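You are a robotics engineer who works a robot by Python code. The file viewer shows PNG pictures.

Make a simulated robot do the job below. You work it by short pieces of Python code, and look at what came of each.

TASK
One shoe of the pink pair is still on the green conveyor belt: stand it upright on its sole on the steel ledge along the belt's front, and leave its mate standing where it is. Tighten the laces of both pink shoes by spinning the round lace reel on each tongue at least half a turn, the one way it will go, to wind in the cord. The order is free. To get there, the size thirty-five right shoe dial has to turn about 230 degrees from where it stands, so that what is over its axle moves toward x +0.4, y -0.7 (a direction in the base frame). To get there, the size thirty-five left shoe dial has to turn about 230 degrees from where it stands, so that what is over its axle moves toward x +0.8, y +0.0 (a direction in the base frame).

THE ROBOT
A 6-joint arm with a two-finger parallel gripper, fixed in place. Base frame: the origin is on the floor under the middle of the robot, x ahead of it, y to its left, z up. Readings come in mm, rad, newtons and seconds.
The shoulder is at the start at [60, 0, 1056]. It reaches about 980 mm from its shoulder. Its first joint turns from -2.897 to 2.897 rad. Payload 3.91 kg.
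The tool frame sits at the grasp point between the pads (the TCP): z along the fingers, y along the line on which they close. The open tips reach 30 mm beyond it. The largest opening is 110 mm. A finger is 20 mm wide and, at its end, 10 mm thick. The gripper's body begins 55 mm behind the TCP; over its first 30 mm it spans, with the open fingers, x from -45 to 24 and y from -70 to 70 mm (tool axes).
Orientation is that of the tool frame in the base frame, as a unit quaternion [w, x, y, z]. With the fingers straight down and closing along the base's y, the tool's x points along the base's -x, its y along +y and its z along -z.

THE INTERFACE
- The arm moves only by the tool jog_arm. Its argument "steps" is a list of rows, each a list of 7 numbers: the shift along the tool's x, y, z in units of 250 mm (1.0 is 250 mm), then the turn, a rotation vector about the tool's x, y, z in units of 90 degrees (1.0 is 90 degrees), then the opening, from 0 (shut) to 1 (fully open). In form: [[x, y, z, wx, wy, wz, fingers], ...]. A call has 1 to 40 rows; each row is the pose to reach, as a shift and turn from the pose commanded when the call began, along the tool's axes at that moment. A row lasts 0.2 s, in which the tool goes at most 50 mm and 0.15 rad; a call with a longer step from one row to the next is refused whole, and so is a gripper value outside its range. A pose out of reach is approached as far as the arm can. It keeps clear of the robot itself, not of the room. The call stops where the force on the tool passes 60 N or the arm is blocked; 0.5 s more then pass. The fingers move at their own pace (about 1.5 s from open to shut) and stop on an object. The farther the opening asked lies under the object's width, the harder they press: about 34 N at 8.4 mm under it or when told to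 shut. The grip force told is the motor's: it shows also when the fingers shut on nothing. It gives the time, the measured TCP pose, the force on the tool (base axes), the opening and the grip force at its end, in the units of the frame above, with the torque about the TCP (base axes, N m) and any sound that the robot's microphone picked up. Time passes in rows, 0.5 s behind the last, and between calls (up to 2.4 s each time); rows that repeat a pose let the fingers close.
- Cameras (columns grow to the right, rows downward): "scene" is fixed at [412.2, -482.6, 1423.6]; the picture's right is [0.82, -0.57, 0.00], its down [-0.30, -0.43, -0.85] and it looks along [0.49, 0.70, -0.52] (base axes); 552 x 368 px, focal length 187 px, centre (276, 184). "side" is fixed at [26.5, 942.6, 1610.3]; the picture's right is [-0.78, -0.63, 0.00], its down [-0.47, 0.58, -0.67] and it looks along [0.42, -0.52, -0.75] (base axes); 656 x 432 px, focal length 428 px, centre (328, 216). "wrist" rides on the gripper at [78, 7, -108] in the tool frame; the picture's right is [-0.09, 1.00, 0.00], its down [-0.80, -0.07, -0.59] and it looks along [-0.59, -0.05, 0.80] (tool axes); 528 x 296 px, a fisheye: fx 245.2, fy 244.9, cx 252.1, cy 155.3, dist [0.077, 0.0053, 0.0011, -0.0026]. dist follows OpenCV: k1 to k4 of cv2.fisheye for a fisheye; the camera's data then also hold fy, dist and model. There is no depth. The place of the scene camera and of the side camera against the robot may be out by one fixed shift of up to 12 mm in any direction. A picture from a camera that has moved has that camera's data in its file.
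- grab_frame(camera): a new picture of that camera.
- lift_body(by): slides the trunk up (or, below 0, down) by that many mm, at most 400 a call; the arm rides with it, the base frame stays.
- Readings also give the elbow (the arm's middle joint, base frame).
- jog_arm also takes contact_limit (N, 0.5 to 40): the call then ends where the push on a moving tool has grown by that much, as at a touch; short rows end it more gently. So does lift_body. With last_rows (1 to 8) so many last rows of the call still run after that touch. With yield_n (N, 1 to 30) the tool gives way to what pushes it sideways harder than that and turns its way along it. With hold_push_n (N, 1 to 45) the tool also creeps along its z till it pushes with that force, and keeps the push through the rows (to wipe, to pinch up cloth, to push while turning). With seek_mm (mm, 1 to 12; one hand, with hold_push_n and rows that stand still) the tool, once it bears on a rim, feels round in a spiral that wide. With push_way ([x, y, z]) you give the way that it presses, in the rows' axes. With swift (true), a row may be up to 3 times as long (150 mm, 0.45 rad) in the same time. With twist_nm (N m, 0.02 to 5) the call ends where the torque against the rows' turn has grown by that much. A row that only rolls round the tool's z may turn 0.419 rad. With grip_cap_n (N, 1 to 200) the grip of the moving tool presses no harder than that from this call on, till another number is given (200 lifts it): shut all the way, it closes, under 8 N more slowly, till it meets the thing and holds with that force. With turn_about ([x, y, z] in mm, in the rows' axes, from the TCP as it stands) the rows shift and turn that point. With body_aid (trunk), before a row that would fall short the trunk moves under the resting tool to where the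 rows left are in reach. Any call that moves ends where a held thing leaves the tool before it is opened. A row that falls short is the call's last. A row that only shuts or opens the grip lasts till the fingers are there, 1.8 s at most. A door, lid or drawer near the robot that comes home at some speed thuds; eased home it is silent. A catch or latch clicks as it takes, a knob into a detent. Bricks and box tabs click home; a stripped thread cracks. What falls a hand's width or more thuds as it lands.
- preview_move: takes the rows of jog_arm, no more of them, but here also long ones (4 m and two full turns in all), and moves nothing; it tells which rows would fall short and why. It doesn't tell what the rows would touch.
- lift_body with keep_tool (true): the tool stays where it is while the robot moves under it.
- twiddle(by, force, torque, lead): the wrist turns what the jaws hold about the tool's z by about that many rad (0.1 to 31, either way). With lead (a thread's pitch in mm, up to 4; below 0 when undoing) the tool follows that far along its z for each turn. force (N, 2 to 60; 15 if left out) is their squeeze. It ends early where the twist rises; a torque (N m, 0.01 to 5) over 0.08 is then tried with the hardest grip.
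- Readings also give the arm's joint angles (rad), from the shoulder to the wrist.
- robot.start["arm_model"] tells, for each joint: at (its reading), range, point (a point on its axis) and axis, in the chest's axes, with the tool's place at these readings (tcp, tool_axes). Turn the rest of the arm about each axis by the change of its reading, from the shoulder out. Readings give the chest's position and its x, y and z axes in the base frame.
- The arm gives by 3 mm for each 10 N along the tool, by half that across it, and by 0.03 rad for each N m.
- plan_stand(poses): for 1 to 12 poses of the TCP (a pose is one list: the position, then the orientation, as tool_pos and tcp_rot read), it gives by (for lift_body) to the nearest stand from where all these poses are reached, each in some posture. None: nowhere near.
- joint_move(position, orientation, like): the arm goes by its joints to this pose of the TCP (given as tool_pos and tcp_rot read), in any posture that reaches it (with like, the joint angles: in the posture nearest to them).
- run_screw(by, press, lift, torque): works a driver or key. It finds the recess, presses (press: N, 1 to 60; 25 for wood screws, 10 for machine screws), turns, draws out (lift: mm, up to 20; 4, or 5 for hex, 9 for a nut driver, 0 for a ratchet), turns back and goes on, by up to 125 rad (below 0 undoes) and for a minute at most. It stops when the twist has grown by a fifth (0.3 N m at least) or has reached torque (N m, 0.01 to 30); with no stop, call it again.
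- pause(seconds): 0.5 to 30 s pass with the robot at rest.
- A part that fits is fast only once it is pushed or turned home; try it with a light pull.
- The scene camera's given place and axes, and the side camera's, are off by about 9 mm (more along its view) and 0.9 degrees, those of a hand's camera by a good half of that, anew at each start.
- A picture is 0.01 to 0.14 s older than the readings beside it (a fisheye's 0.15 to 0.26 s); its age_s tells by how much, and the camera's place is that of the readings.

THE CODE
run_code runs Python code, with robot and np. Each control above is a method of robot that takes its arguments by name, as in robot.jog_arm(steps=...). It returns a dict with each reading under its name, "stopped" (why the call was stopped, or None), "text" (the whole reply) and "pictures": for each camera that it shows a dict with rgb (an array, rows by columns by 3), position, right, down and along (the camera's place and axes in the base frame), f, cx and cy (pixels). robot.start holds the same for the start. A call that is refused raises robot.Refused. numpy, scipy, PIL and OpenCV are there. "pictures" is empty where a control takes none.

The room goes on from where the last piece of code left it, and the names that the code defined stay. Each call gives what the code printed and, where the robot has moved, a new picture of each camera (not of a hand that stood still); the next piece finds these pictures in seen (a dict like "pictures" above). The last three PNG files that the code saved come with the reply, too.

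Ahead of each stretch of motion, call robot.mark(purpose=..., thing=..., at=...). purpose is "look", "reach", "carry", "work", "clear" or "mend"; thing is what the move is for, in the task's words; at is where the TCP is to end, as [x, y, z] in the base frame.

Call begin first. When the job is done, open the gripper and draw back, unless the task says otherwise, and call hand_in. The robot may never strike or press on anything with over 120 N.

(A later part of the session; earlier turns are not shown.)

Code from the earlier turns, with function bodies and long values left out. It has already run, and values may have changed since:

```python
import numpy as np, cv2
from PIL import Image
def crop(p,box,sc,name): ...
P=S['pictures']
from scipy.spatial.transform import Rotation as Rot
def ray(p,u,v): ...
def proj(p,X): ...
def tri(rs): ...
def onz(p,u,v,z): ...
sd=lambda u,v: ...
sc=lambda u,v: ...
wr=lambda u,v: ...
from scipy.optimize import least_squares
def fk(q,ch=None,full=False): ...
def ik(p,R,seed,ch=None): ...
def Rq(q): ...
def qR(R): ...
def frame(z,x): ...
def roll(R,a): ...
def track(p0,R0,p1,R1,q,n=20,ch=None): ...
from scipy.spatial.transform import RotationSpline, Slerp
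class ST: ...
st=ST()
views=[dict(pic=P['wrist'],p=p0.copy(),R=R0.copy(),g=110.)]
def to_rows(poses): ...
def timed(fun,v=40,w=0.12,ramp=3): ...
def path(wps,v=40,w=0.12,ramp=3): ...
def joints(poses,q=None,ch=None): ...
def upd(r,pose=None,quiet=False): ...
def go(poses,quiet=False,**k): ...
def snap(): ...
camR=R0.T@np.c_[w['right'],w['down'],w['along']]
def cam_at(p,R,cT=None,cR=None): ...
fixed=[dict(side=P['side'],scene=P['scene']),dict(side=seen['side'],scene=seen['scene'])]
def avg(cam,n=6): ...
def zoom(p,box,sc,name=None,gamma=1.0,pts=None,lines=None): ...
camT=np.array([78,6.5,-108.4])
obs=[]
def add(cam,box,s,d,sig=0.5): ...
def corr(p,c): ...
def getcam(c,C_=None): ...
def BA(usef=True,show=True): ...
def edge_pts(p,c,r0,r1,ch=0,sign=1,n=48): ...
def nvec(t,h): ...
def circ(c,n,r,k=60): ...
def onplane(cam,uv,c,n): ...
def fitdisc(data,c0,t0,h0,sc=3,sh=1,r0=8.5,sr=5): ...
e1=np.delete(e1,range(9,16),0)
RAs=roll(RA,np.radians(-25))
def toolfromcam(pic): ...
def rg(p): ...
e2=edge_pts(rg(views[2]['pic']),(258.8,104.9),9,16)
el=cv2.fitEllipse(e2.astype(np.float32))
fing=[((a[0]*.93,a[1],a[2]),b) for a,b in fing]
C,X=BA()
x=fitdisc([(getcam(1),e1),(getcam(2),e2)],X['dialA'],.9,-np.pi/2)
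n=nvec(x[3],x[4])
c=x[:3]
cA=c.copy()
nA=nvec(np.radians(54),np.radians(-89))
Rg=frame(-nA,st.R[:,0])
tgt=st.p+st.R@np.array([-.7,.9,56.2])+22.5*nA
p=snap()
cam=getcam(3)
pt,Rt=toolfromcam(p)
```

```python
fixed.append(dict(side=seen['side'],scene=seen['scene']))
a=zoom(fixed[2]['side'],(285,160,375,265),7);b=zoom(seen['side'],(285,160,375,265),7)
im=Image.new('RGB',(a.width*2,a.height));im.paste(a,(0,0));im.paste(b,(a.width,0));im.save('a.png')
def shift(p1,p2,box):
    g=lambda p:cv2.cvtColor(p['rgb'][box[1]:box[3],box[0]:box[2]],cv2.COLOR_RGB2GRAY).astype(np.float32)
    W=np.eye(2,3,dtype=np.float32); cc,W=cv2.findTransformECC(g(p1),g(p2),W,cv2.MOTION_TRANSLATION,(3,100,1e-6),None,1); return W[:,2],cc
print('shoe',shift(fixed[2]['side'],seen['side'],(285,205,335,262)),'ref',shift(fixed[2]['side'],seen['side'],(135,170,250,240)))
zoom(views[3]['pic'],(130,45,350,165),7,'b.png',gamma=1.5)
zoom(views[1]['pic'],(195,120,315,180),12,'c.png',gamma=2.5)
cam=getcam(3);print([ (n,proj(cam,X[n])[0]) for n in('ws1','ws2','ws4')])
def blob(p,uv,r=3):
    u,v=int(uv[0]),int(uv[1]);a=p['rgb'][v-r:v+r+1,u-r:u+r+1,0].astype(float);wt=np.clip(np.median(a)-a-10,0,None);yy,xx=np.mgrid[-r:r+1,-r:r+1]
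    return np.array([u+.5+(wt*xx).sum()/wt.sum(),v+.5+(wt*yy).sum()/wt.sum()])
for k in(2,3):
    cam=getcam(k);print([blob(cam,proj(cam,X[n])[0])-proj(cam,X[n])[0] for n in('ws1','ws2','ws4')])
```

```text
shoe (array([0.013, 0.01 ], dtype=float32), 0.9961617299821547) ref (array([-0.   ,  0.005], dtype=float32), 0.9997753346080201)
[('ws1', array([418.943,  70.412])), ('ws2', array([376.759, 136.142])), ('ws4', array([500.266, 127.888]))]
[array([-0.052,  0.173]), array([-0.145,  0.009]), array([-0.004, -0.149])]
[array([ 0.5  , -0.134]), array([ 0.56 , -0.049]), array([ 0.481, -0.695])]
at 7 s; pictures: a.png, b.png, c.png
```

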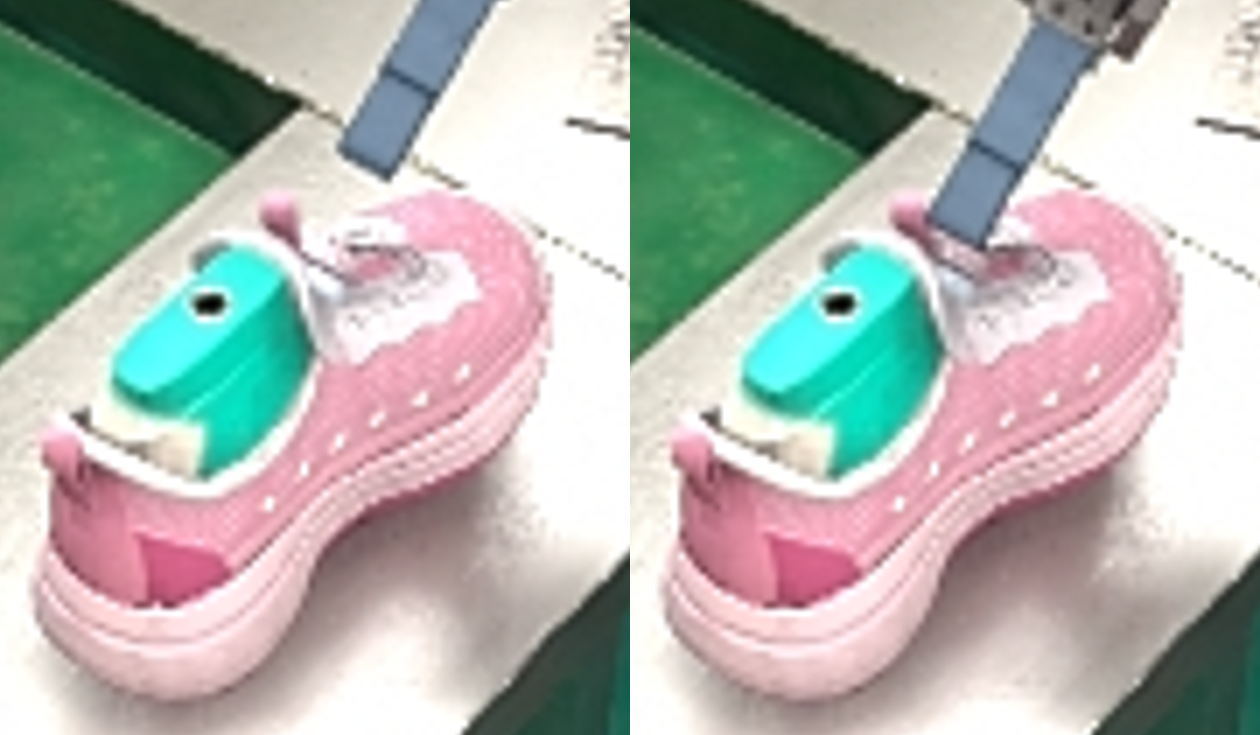

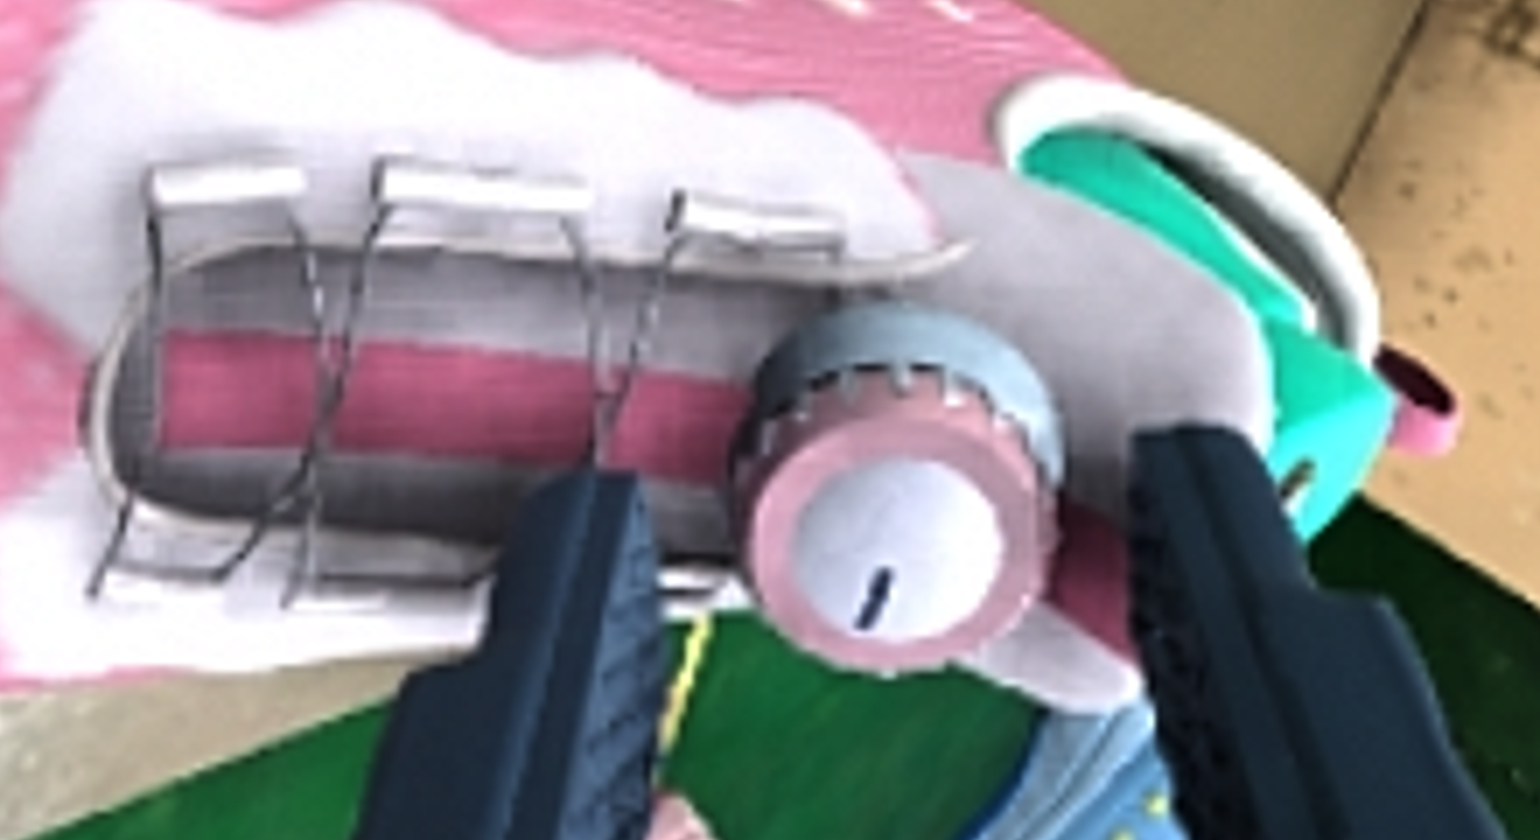

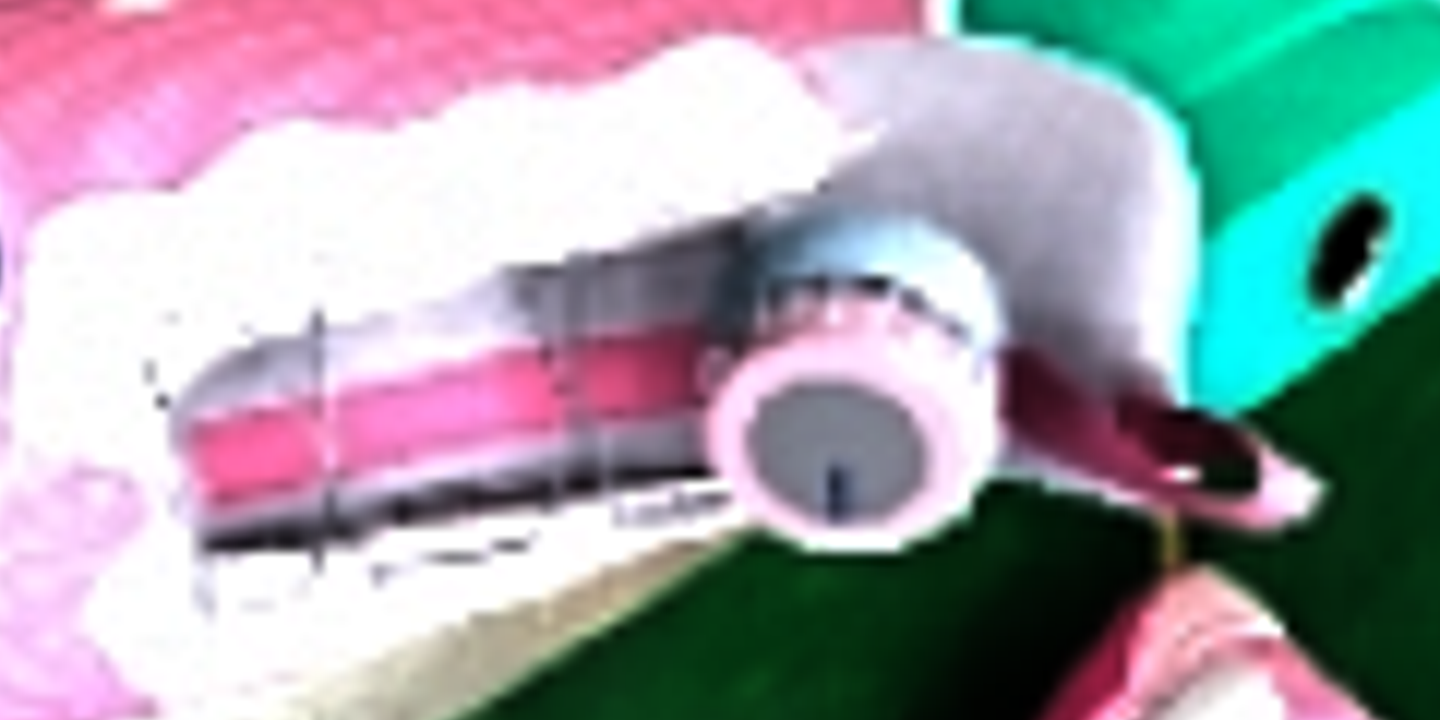

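```python
FA=frame(nA,[0,0,1])  # x up the tongue, z out
cam=getcam(1)
def prof(pts,dx):
    Q=onplane(cam,[(195+u/12,120+v/12) for u,v in pts],cA+[dx,0,0],np.array([1.,0,0])); return (Q-cA)@FA
print('far edge',prof([(1000,440),(1080,478),(1150,505),(1200,520),(1250,531),(1300,520),(1325,487)],5))
print('near edge',prof([(1010,342),(1080,385),(1130,450),(1200,490),(1255,490),(1265,450)],-5))
print('strip lower',prof([(700,322),(600,335),(500,352),(400,372),(300,395),(190,425)],-5))
for nme,a,b in [('cross1',(575,400),(603,420)),('cross2',(325,450),(322,420)),('guide top end',(740,215),(842,232))]:
    Q,e=tri([ray(getcam(1),195+a[0]/12,120+a[1]/12),ray(getcam(3),130+b[0]/7,45+b[1]/7)]);print(nme,(Q-cA)@FA,e)
pt,Rt=toolfromcam(views[3]['pic'])
for f_ in [(-10,30,30),(10,30,30),(-10,20,30),(10,-30,30),(-10,-30,30)]: print(f_,(pt+Rt@f_-cA)@FA)
e3=edge_pts(rg(views[3]['pic']),(258.2,123.7),11,18);print(cv2.fitEllipse(e3.astype(np.float32)))
x3=fitdisc([(getcam(3),e3)],cA,.94,-np.pi/2,r0=8.85,sr=.05)
print(Rt.T@(x3[:3]-pt), views[3]['R'].T@(cA-views[3]['p']))
x2=fitdisc([(getcam(2),e2)],cA,.94,-np.pi/2,sc=.3)
```

```text
far edge [[ 13.619  -5.283 -10.114]
 [ 21.91   -5.298  -5.104]
 [ 28.84   -5.322  -1.789]
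 [ 33.637  -5.347  -0.095]
 [ 38.33   -5.38    0.998]
 [ 42.795  -5.455  -1.103]
 [ 44.834  -5.549  -6.243]]
near edge [[ 14.594   4.674 -12.525]
 [ 21.936   4.685  -6.428]
 [ 27.518   4.759   2.842]
 [ 34.227   4.761   7.901]
 [ 39.032   4.704   7.375]
 [ 39.522   4.617   1.541]]
strip lower [[-15.511   4.979 -12.786]
 [-24.723   5.118  -9.694]
 [-33.752   5.263  -5.969]
 [-42.614   5.413  -1.788]
 [-51.288   5.567   2.835]
 [-60.523   5.743   8.6  ]]
cross1 [-25.231   3.812  -1.11 ] [0.1, 0.1]
cross2 [-46.482   3.101   8.988] [1.0, 1.0]
guide top end [-10.286  21.36   -9.281] [1.5, 1.5]
(-10, 30, 30) [32.386  3.711 -1.179]
(10, 30, 30) [24.148 21.934 -1.184]
(-10, 20, 30) [23.272 -0.408 -1.144]
(10, -30, 30) [-30.534  -2.78   -0.977]
(-10, -30, 30) [-22.296 -21.003  -0.971]
((257.7785949707031, 123.53876495361328), (26.22819709777832, 29.679317474365234), 85.78739166259766)
disc [461.401 393.127 911.545] tilt 53.58291631361003 head -91.3593957206251 r 8.841806522926753 rms 0.07410011476735967
[-1.101  0.097 30.895] [-0.7   -1.667 27.815]
disc [460.943 390.674 911.535] tilt 54.16632030014025 head -91.1486931657259 r 8.761571614191622 rms 0.05751379789724709
at 7 s; pictures: none, as the robot has not moved
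```

```python
def mirror_tri(cam,a,b,c=cA,m=np.array([1.,0,0])):
    o,d=ray(cam,*b); o2=o-2*((o-c)@m)*m; d2=d-2*(d@m)*m
    return tri([ray(cam,*a),(o2,d2)])
FA=frame(nvec(np.radians(54),-np.pi/2),[0,0,1])
for a,b in [((511,170),(483,320)),((562,172),(527,324)),((591,174),(550,330)),((664,183),(620,331)),((697,190),(650,335)),((758,199),(714,339))]:
    Q,e=mirror_tri(getcam(2),np.array(a)/3,np.array(b)/3);print((Q-cA)@FA,e)
print('strip/flap edges')
T=lambda a:(130+a[0]/7,45+a[1]/7)
for a,b in [((560,352),(535,463)),((740,378),(720,482)),((400,340),(375,450)),((590,258),(500,550)),((380,245),(310,523))]:
    Q,e=mirror_tri(getcam(3),T(a),T(b),c=x3[:3]);print((Q-x3[:3])@FA,e)
T=lambda a:(195+a[0]/9,55+a[1]/9)
for a,b in [((765,395),(735,512)),((835,440),(805,560)),((862,470),(835,582))]:
    Q,e=mirror_tri(getcam(2),T(a),T(b));print('tab',(Q-cA)@FA,e)
cam=getcam(3);c=x3[:3];n=nvec(np.radians(54),np.radians(-90.5))
zoom(cam,(228,82,288,147),16,'a.png',gamma=1.2,lines=[proj(cam,circ(c,n,8.85)),proj(cam,circ(c-n*.5,n,12.4)),proj(cam,circ(c-n*9.5,n,13.2)),proj(cam,circ(c-n*19,n,15.5))])
```

```text
[-62.043  17.268  12.428] [0.2, 0.2]
[-53.162  18.131   6.806] [0.1, 0.1]
[-47.81   18.941   4.839] [0.1, 0.1]
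[-33.074  19.05   -5.162] [0.2, 0.2]
[-25.834  19.114  -8.081] [0.2, 0.2]
[-10.735  19.286 -17.436] [1.1, 1.1]
strip/flap edges
[-31.608   5.405  -6.612] [0.3, 0.3]
[-15.531   5.192 -13.37 ] [0.7, 0.7]
[-44.392   5.18   -0.158] [0.0, 0.0]
[-31.952  14.495  -5.964] [0.2, 0.2]
[-47.927  13.063   1.061] [0.4, 0.4]
tab [ 15.528   5.195 -11.478] [0.9, 0.9]
tab [21.327  5.231 -7.069] [1.0, 1.0]
tab [23.48   4.804 -3.948] [1.0, 1.0]
at 7 s; pictures: a.png
```

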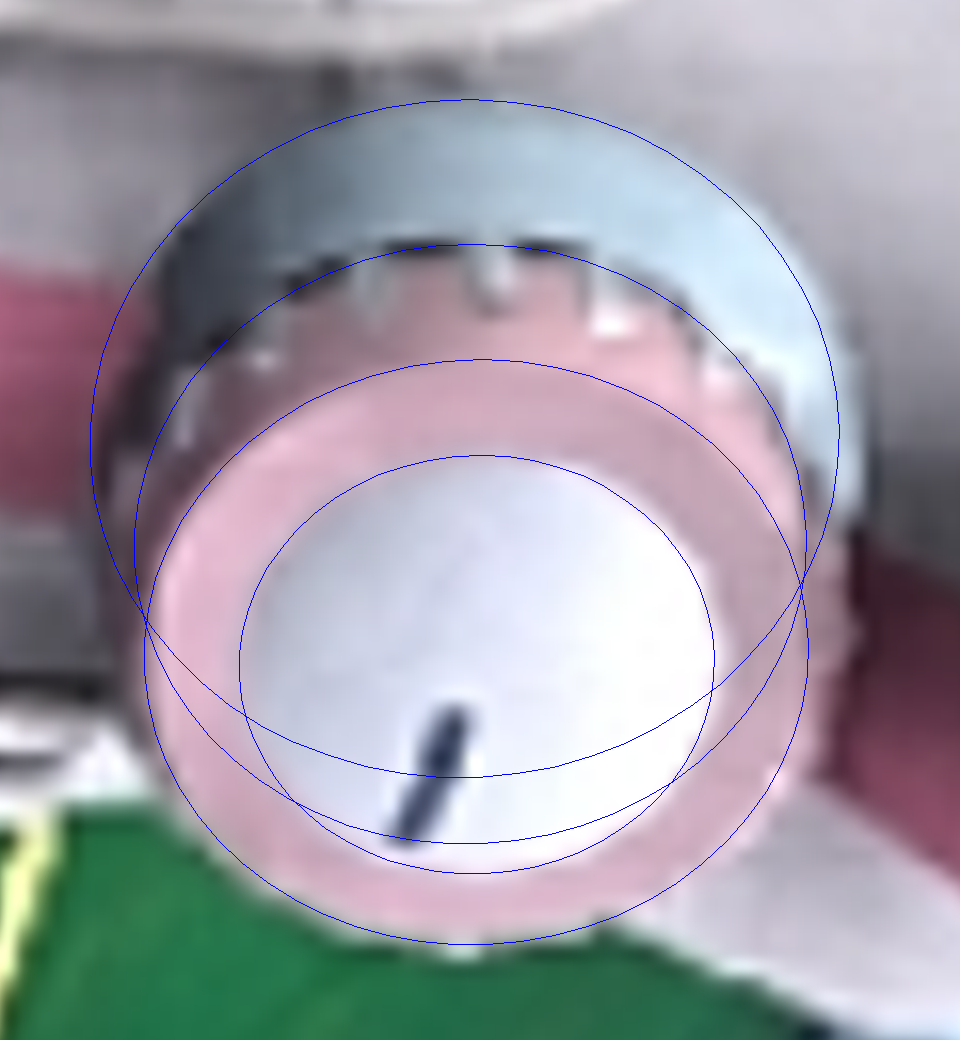

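```python
st.p=tgt+6.5*nA; st.R=Slerp([0,1],Rot.from_matrix([RAs,Rg]))(.85).as_matrix()
dAc=tgt-22.5*nA; print(dAc)
rad=np.radians
robot.mark(purpose='reach',thing='lace reel of the pink shoe on the ledge',at=[float(v) for v in dAc+24*nA])
ps=path([(dAc+35*nA,roll(Rg,rad(6)),39),(dAc+35*nA,roll(Rg,rad(52)),38),(dAc+30*nA,roll(Rg,rad(74)),38),(dAc+24*nA,roll(Rg,rad(75)),38)],v=4,w=.13,ramp=2)
ps=[(a,b,40) for a,b,_ in ps]
print(len(ps))
r=go(ps,contact_limit=4)
p=snap(); cam=getcam(4)
pt,Rt=toolfromcam(p);print('dial in tool',Rt.T@(cA-pt))
zoom(cam,(195,70,325,180),9,'a.png',gamma=1.2,lines=[proj(cam,circ(cA,nA,8.7))])
```

```text
[461.109 392.734 911.348]
14
time_s: 10.3
tool_pos: [460.8, 372.5, 925.9]
tcp_rot: [-0.197, 0.375, 0.808, 0.408]
wrist_force: [-0.1, 0.1, 0.0]
moment: [-0.03, 0.02, 0.03]
grip_width: 39.4
grip_force: 0.1
joint angles: [-0.473, 0.606, 0.0, 2.087, 1.662, 0.817, -0.12]
elbow: [291.3, 116.8, 1361.5]
joints allow a turn about the tool's z of: [3.142, -2.793]
trunk travel left (down, up): [-481.0, 129.0]
chest position: [-0.5, -0.5, 1055.1]
chest axes: [[1.0, -0.0001, -0.0003], [0.0001, 1.0, -0.0002], [0.0003, 0.0002, 1.0]]
dial in tool [-0.114 -0.913 23.273]
at 10 s; pictures: scene, wrist, side, a.png
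```

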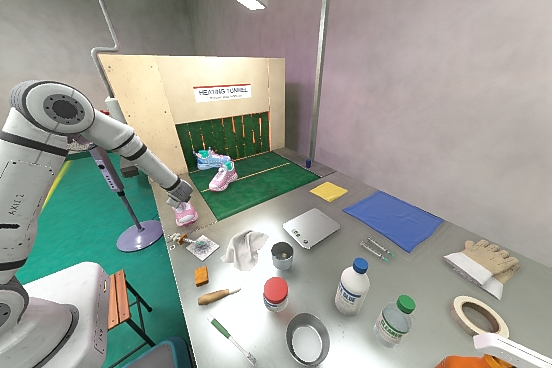

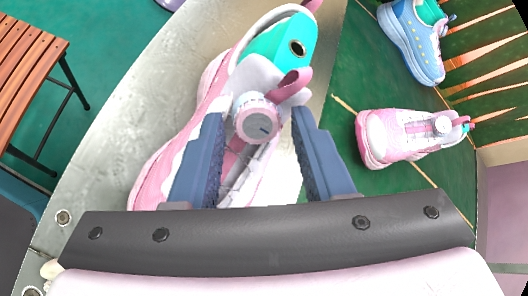

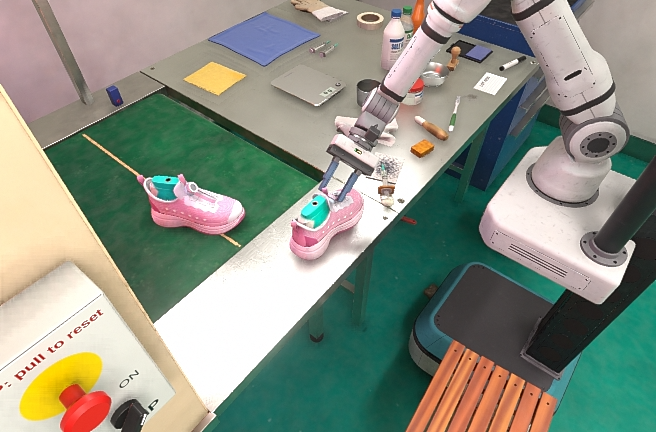

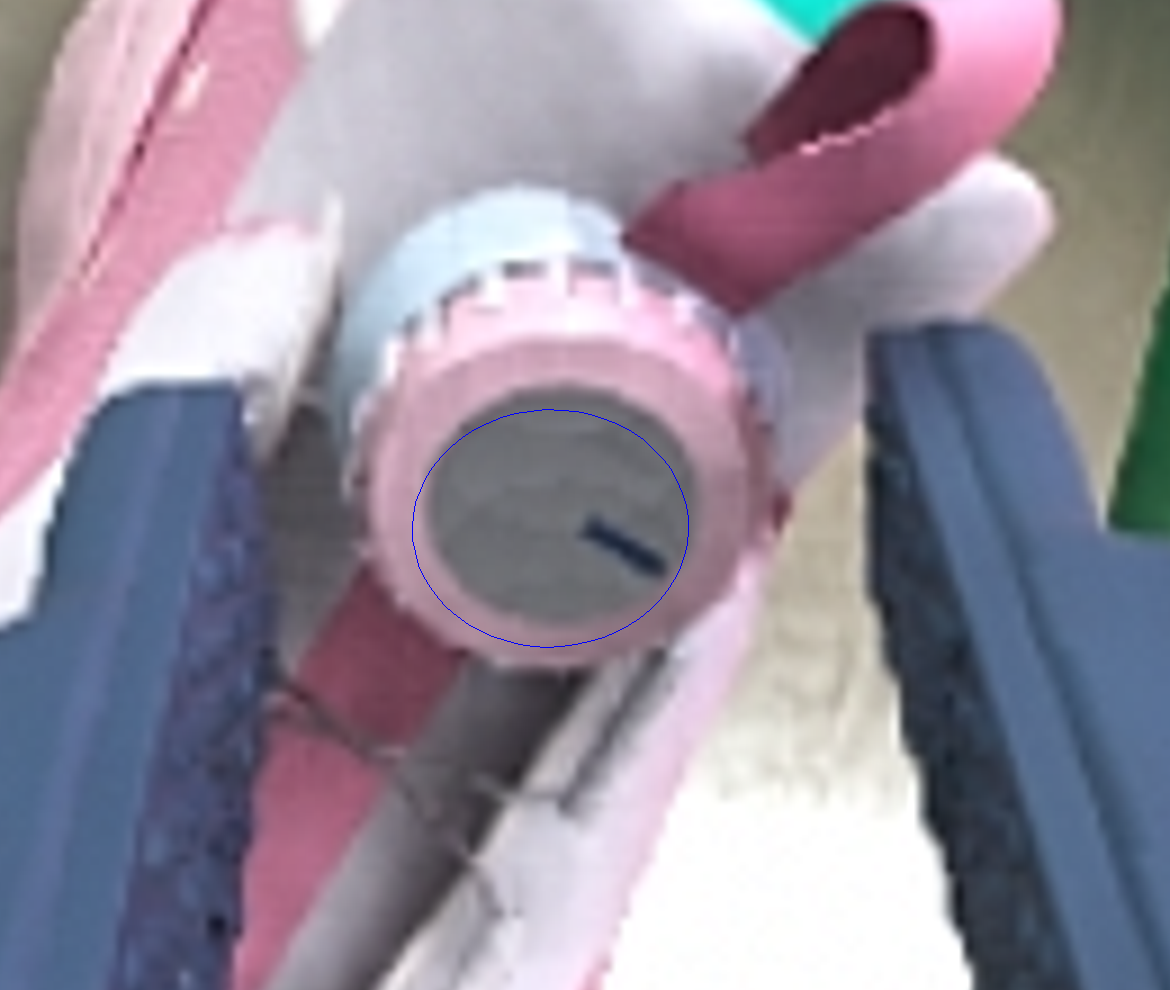

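```python
fixed.append(dict(side=seen['side'],scene=seen['scene']))
print('shoe',shift(fixed[2]['side'],seen['side'],(285,210,335,262)),'B',shift(fixed[2]['side'],seen['side'],(135,170,250,240)))
cam=getcam(4)
zoom(cam,(0,0,528,296),3,'a.png',pts=proj(cam,np.array([X[n] for n in X])))
zoom(cam,(345,85,485,185),10,'b.png',gamma=1.8)
cam=getcam(3)
zoom(cam,(0,0,528,296),3,'c.png',pts=proj(cam,np.array([X[n] for n in X])))
e4=edge_pts(views[4]['pic'],(257.8,126.2),11.5,18.5); e4=np.delete(e4,range(3,7),0);print(cv2.fitEllipse(e4.astype(np.float32)))
```

```text
shoe (array([ 0.014, -0.037], dtype=float32), 0.9809094127539539) B (array([-0.029,  0.026], dtype=float32), 0.993487736964898)
((257.4200744628906, 126.06322479248047), (26.63467025756836, 30.448347091674805), 86.97921752929688)
at 10 s; pictures: a.png, b.png, c.png
```

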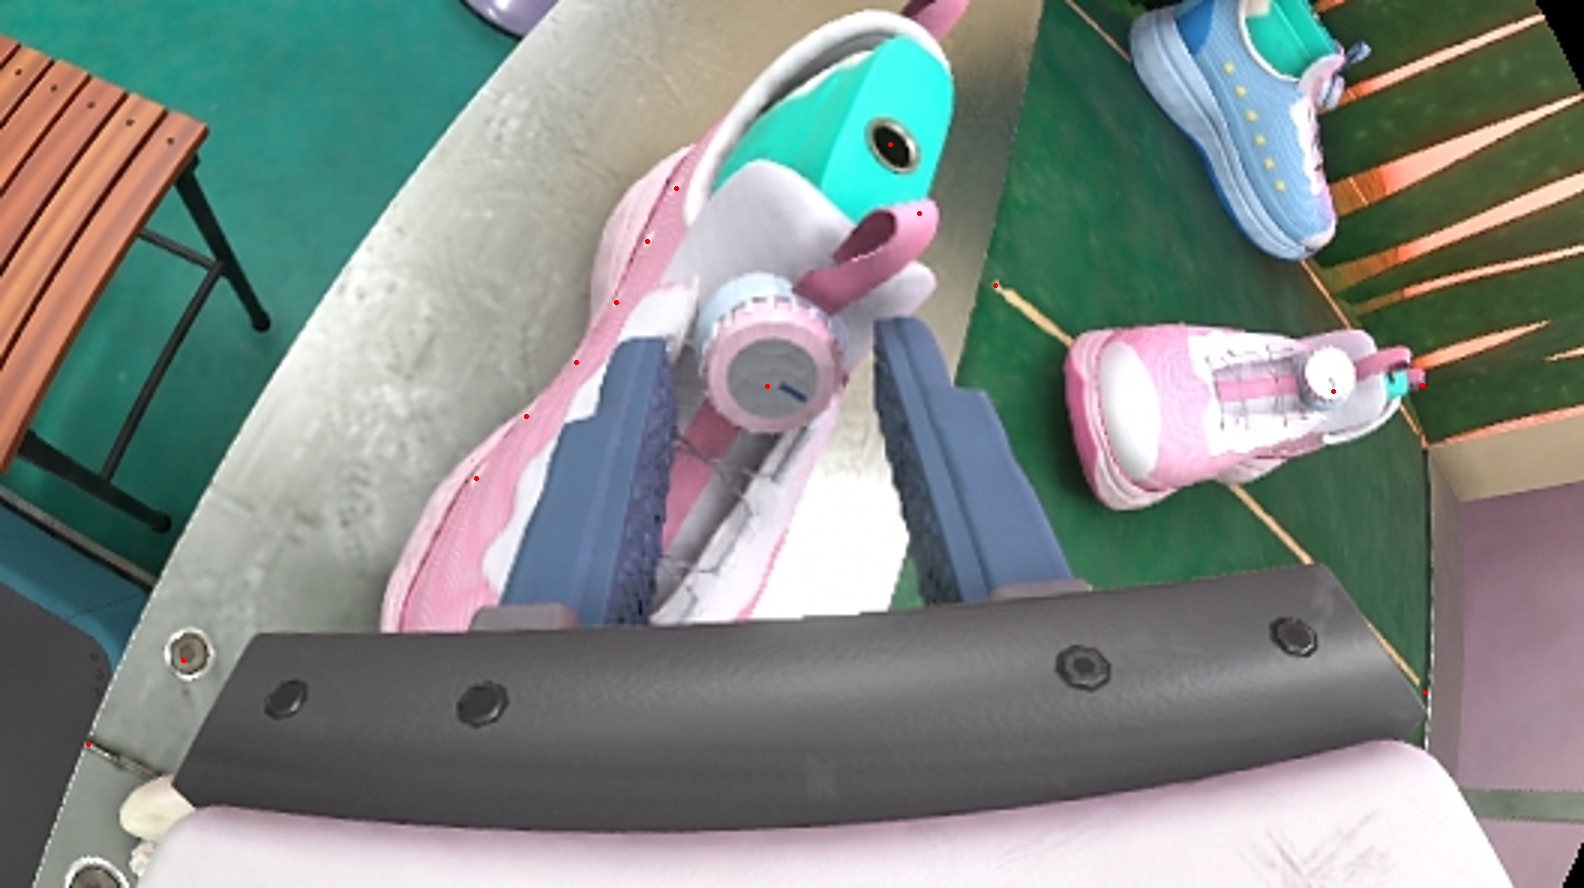

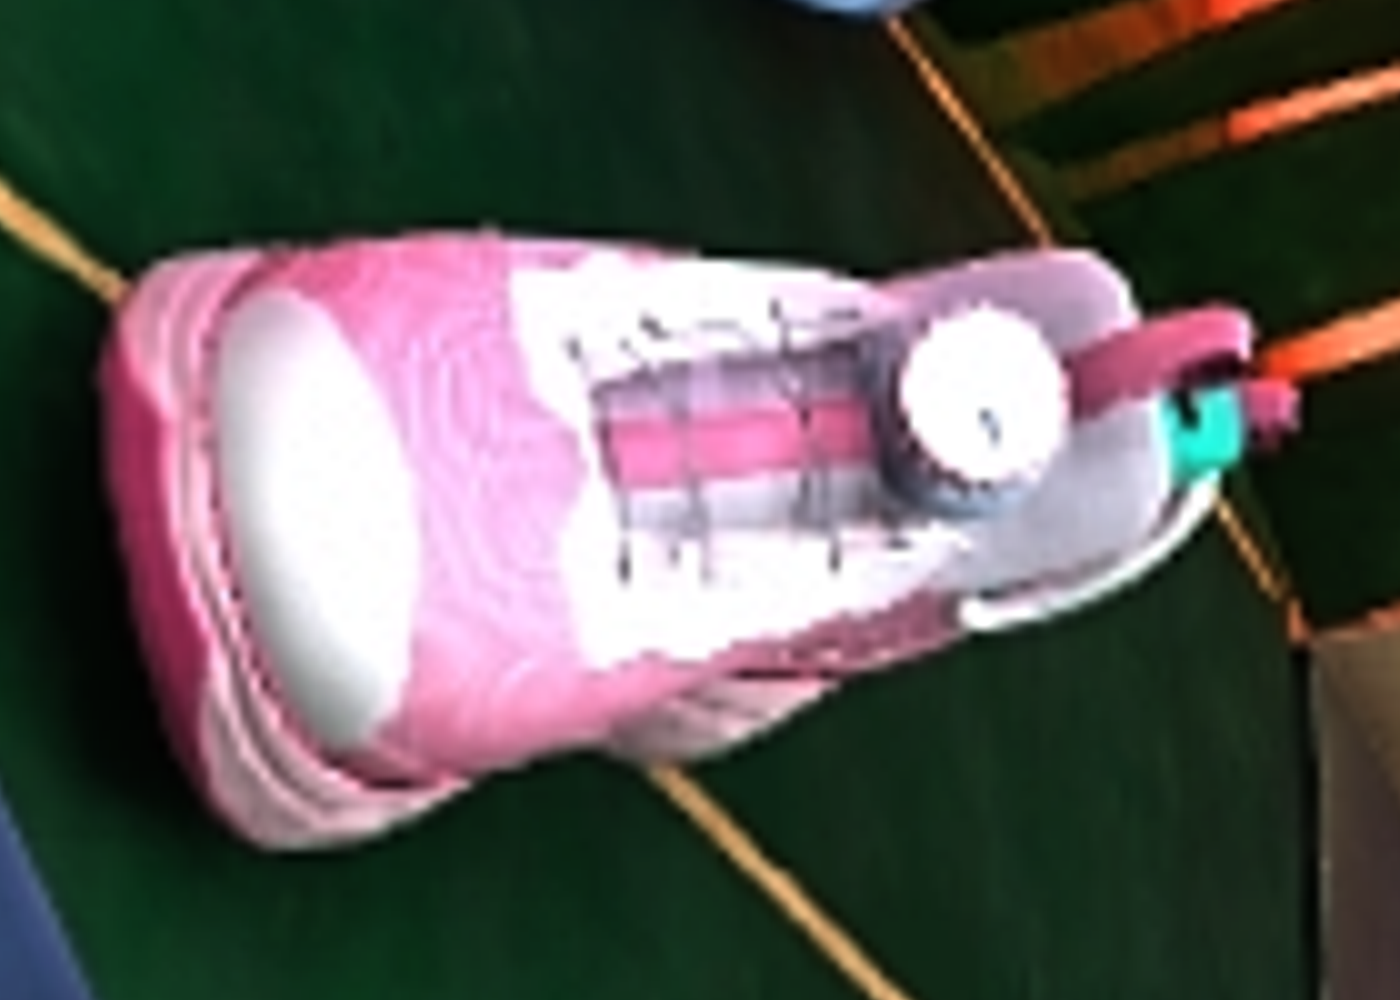

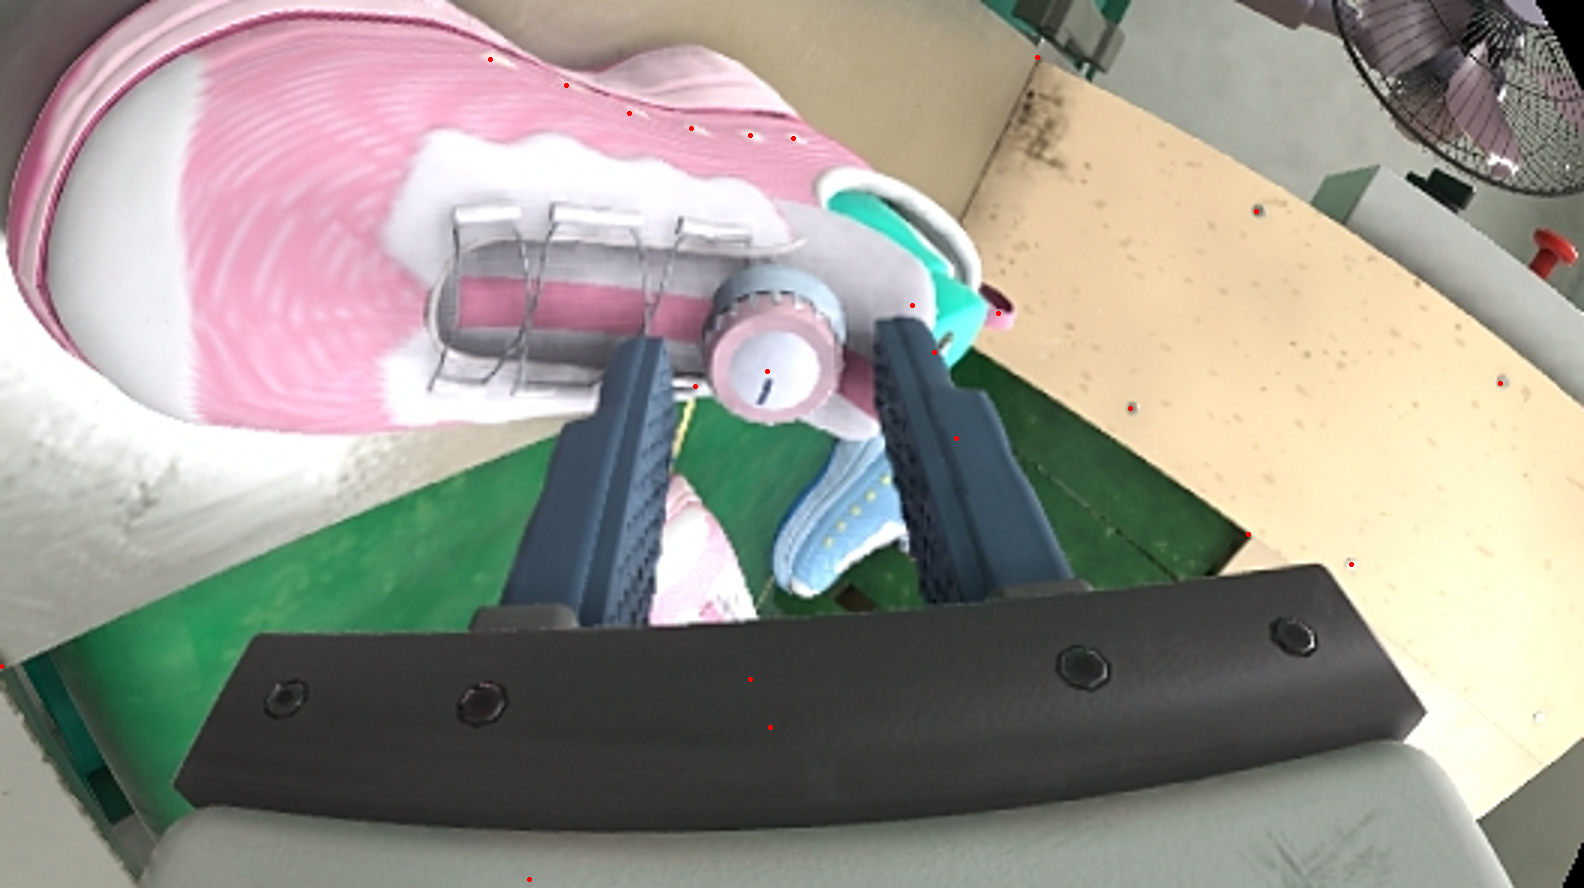

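```python
add(3,(0,0),3,dict(ws1=(1259,211),ws2=(1132,408),ws4=(1502,381),a1=(503,62),a2=(574,87),a3=(637,115),a4=(698,130),a5=(756,137),a6=(797,140)))
add(3,(0,0),3,dict(holeA=(944,345)),1);add(3,(0,0),1,dict(dialA=(257.78,123.54)),.3)
add(4,(0,0),3,dict(holeA=(893,146),lscrew=(189,654),jf=(88,737),yel=(1001,286)),.6);add(4,(0,0),1,dict(dialA=(257.42,126.06)),.3)
add(4,(345,85),10,dict(dialB=(985,392),heelB=(1292,403),tabB=(1243,330),holeB=(1192,410)),.6)
add('side',(120,150),5,dict(tabB=(303,126),holeB=(240,149)),.6)
DV={}
def getcam(c,C_=None,DV_=None):
    C_=C if C_ is None else C_; DV_=DV if DV_ is None else DV_
    if isinstance(c,str): return corr(P[c],C_[c])
    return corr(corr(views[c]['pic'],DV_.get(c,np.zeros(6))),C_['wrist'])
def BA(show=True):
    names=sorted({o[0] for o in obs if sum(x[0]==o[0] for x in obs)>1}); O=[o for o in obs if o[0] in names]
    X0=np.array([tri([ray(getcam(o[1]),o[2],o[3]) for o in O if o[0]==n])[0] for n in names])
    ids=list({o[1] for o in O}); wv=[i for i in ids if not isinstance(i,str)]; k=19+6*len(wv)
    G={c:[o for o in O if o[1]==c] for c in ids}; O=sum([G[c] for c in ids],[])
    GI={c:([names.index(o[0]) for o in G[c]],np.array([o[2:5] for o in G[c]])) for c in ids}
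    FP=np.array([a for a,b in fing],float);FU=np.array([b for a,b in fing])
    def un(x): return dict(wrist=x[:6],side=x[6:12],scene=x[12:18]),dict(zip(wv,x[19:k].reshape(-1,6))),x[k:].reshape(-1,3)
    def f(x):
        C_,D_,X=un(x)
        r=[((proj(getcam(c,C_,D_),X[GI[c][0]])-GI[c][1][:,:2])/GI[c][1][:,2:]).ravel() for c in ids]
        r+=[((proj(corr(cam_at(np.zeros(3),np.eye(3)),x[:6]),FP+[0,0,x[18]])-FU)/.5).ravel()]
        r+=[x[:6]/[4,4,8,.008,.008,.008],x[6:12]/[9,9,14,.012,.012,.012],x[12:18]/[9,9,14,.012,.012,.012],[x[18]/.5],(x[19:k].reshape(-1,6)/[.8,.8,.8,.002,.002,.002]).ravel()]
        return np.concatenate(r)
    s=least_squares(f,np.r_[C['wrist'],C['side'],C['scene'],0,np.zeros(6*len(wv)),X0.ravel()],x_scale='jac',loss='soft_l1',f_scale=2);x=s.x
    C_,D_,X=un(x)
    if show:
        print('cost',s.cost,len(s.fun),C_,D_)
        for i,o in enumerate(O):
            e=s.fun[2*i:2*i+2]
            if np.abs(e).max()>2: print('res',o[:2],e*o[4])
    return C_,D_,dict(zip(names,X))
C,DV,X=BA()
for n in ['dialA','holeA','tabA','heelA','dialB','holeB','tabB','heelB','lscrew','jb','wf','wb','yel']: print(n,X[n])
for k in (2,3,4):
    pt,Rt=toolfromcam(corr(views[k]['pic'],DV[k]));print(k,'dial in tool',Rt.T@(X['dialA']-pt),pt,views[k]['p'])
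x=fitdisc([(getcam(1),e1),(getcam(2),e2),(getcam(3),e3),(getcam(4),e4)],X['dialA'],.9,-np.pi/2)
tc=corr(cam_at(np.zeros(3),np.eye(3)),C['wrist']);print(proj(tc,[[0,0,z] for z in(30,26,24,22)]))
```

```text
cost 38.589243789988444 291 {'wrist': array([-3.183, -0.964, 13.946, -0.005,  0.003, -0.002]), 'side': array([ 0.832, -0.499, 10.818,  0.005, -0.001,  0.002]), 'scene': array([ 3.751, -4.403, 14.998,  0.006, -0.004,  0.009])} {0: array([ 0.26 ,  0.028,  0.06 , -0.   ,  0.001,  0.   ]), 1: array([ 0.758, -0.464,  0.051,  0.   ,  0.   ,  0.   ]), 2: array([-0.035, -0.202,  0.518,  0.   ,  0.001, -0.001]), 3: array([-1.041, -0.114, -0.49 , -0.   , -0.001,  0.   ]), 4: array([ 0.137,  0.422, -0.944, -0.   , -0.   , -0.001])}
res ('holeA', 3) [-2.004  2.529]
dialA [461.808 393.303 910.092]
holeA [461.057 450.827 925.181]
tabA [462.193 417.245 945.929]
heelA [461.154 521.705 923.427]
dialB [732.301 573.961 902.112]
holeB [784.424 601.165 916.898]
tabB [748.927 585.429 937.681]
heelB [840.1   638.583 919.255]
lscrew [370.906 287.41  798.391]
jb [581.87  253.378 798.724]
wf [358.544 875.459 797.053]
wb [587.172 874.885 796.02 ]
yel [595.539 575.935 792.686]
2 dial in tool [-1.674  1.308 59.024] [461.2   345.145 944.27 ] [460.7 346.  945.2]
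3 dial in tool [-1.51   0.158 32.222] [460.893 366.84  928.508] [460.  368.9 928.9]
4 dial in tool [-0.572 -0.089 27.252] [461.929 371.589 926.562] [460.8 372.5 925.9]
disc [461.814 392.876 910.417] tilt 54.57348763501531 head -89.15149402029475 r 8.875928537149253 rms 0.11138115579188756
[[257.53  123.06 ]
 [257.675 126.447]
 [257.751 128.203]
 [257.827 130.002]]
at 10 s; pictures: none, as the robot has not moved
```

```python
pg=st.p+st.R@np.array([-.3,0,3.2])
r=go([(pg,st.R,40)],contact_limit=4,quiet=True);print(r['stopped'],r['wrist_force'])
if not r['stopped']:
    r=go([(pg,st.R,0)],grip_cap_n=15)
p=snap(); cam=getcam(len(views)-1)
zoom(cam,(195,70,325,180),9,'a.png',gamma=1.2)
```

```text
None [0.3, -0.4, -0.2]
time_s: 12.8
tool_pos: [460.6, 373.3, 924.2]
tcp_rot: [-0.198, 0.375, 0.808, 0.408]
wrist_force: [-1.0, -0.5, 0.1]
mean force: [-0.35, -0.27, 0.02]
moment: [-0.05, 0.01, 0.02]
grip_width: 27.1
grip_force: 12.8
joint angles: [-0.478, 0.611, 0.0, 2.084, 1.667, 0.815, -0.124]
elbow: [289.6, 118.4, 1361.2]
joints allow a turn about the tool's z of: [3.142, -2.793]
trunk travel left (down, up): [-481.0, 129.0]
chest position: [-0.6, -0.6, 1055.1]
chest axes: [[1.0, -0.0001, -0.0002], [0.0001, 1.0, -0.0001], [0.0002, 0.0001, 1.0]]
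at 13 s; pictures: scene, wrist, side, a.png
```

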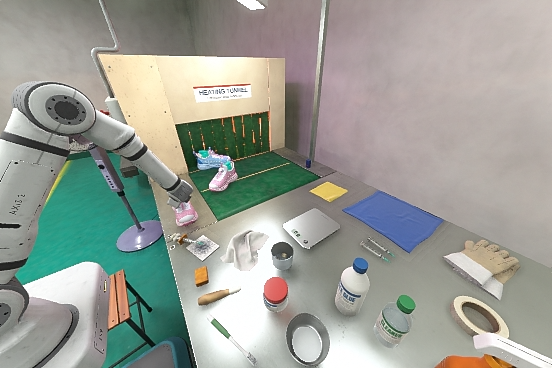

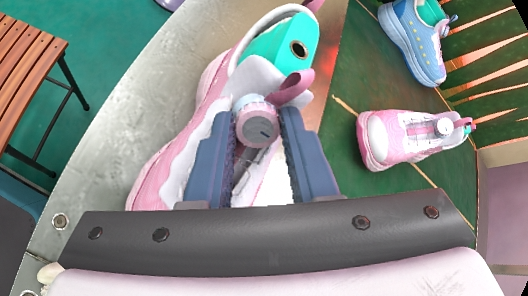

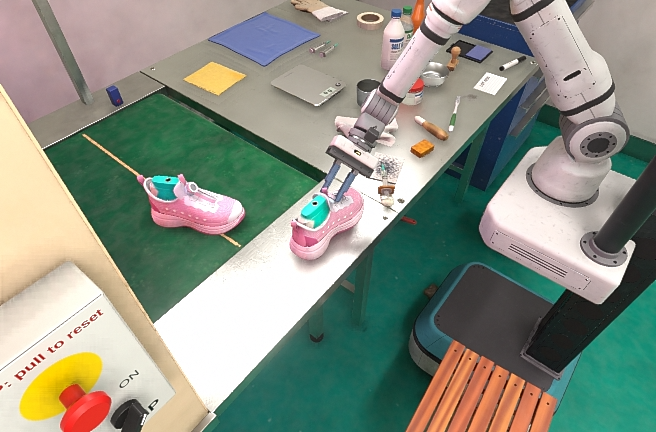

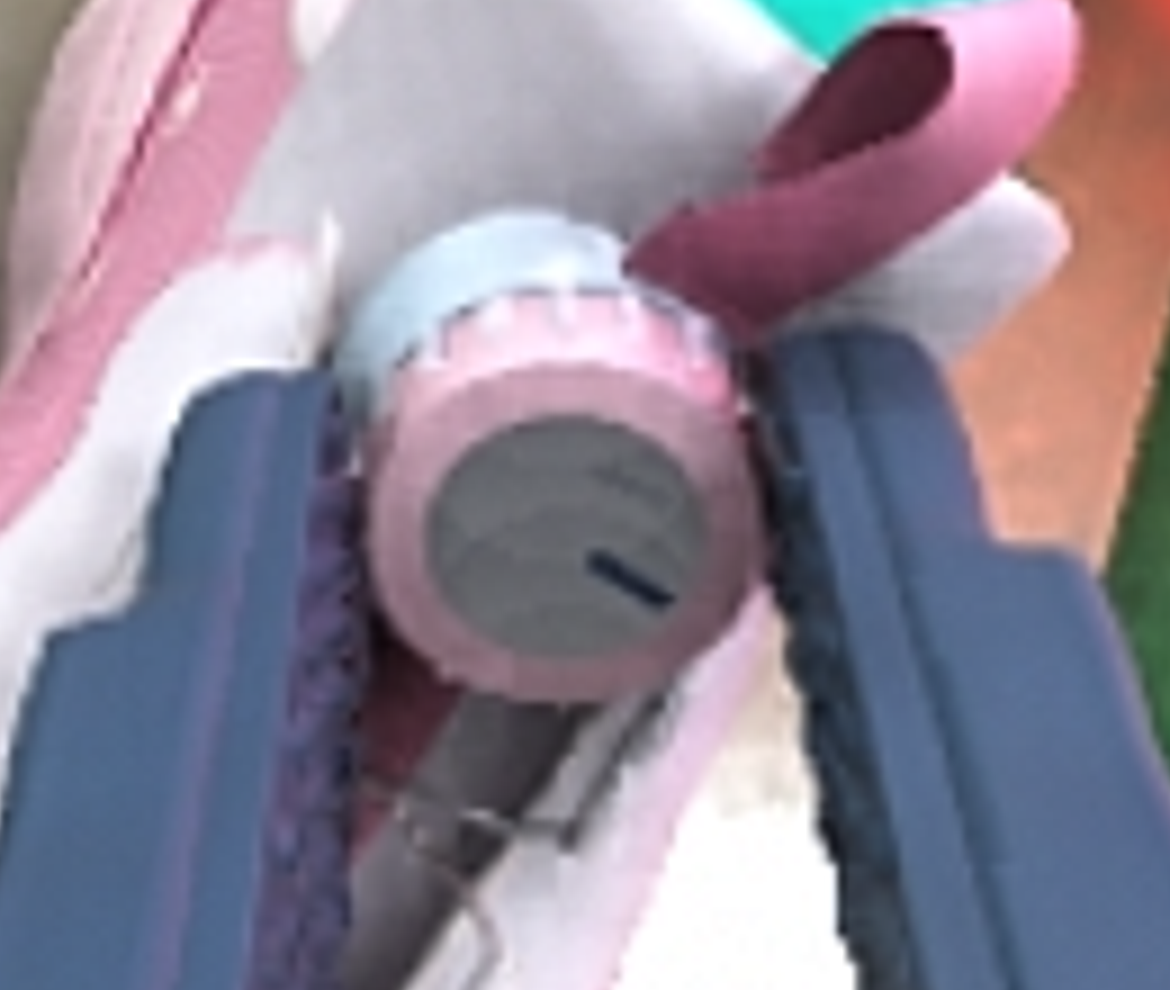

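```python
robot.mark(purpose='work',thing='lace reel of the pink shoe on the ledge',at=[float(v) for v in pg])
Rs=st.R.copy()
def rollrows(p,R,a0,a1,g,w=.2,ramp=2): return timed(lambda s:(p,roll(R,a0+(a1-a0)*s),g),40,w,ramp)
r=go(rollrows(pg,Rs,0,rad(80),0),twist_nm=.3)
p=snap(); cam=getcam(len(views)-1)
zoom(cam,(195,70,325,180),9,'a.png',gamma=1.2)
sd_=robot.grab_frame(camera='side')['pictures']['side'];print('shoe',shift(fixed[2]['side'],sd_,(285,210,335,262)))
```

```text
time_s: 14.9
tool_pos: [460.6, 373.1, 924.2]
tcp_rot: [-0.414, 0.808, 0.376, 0.185]
wrist_force: [1.1, -0.9, -2.2]
moment: [-0.12, -0.02, -0.06]
grip_width: 27.2
grip_force: 12.7
joint angles: [-0.478, 0.611, 0.0, 2.086, 1.67, 0.815, 1.274]
elbow: [289.6, 118.4, 1361.2]
joints allow a turn about the tool's z of: [1.745, -4.189]
trunk travel left (down, up): [-481.0, 129.0]
chest position: [0.7, 0.2, 1056.3]
chest axes: [[1.0, -0.0001, -0.0005], [0.0001, 1.0, -0.0002], [0.0005, 0.0002, 1.0]]
shoe (array([0.214, 0.117], dtype=float32), 0.9439591559206074)
at 15 s; pictures: scene, wrist, side, a.png
```

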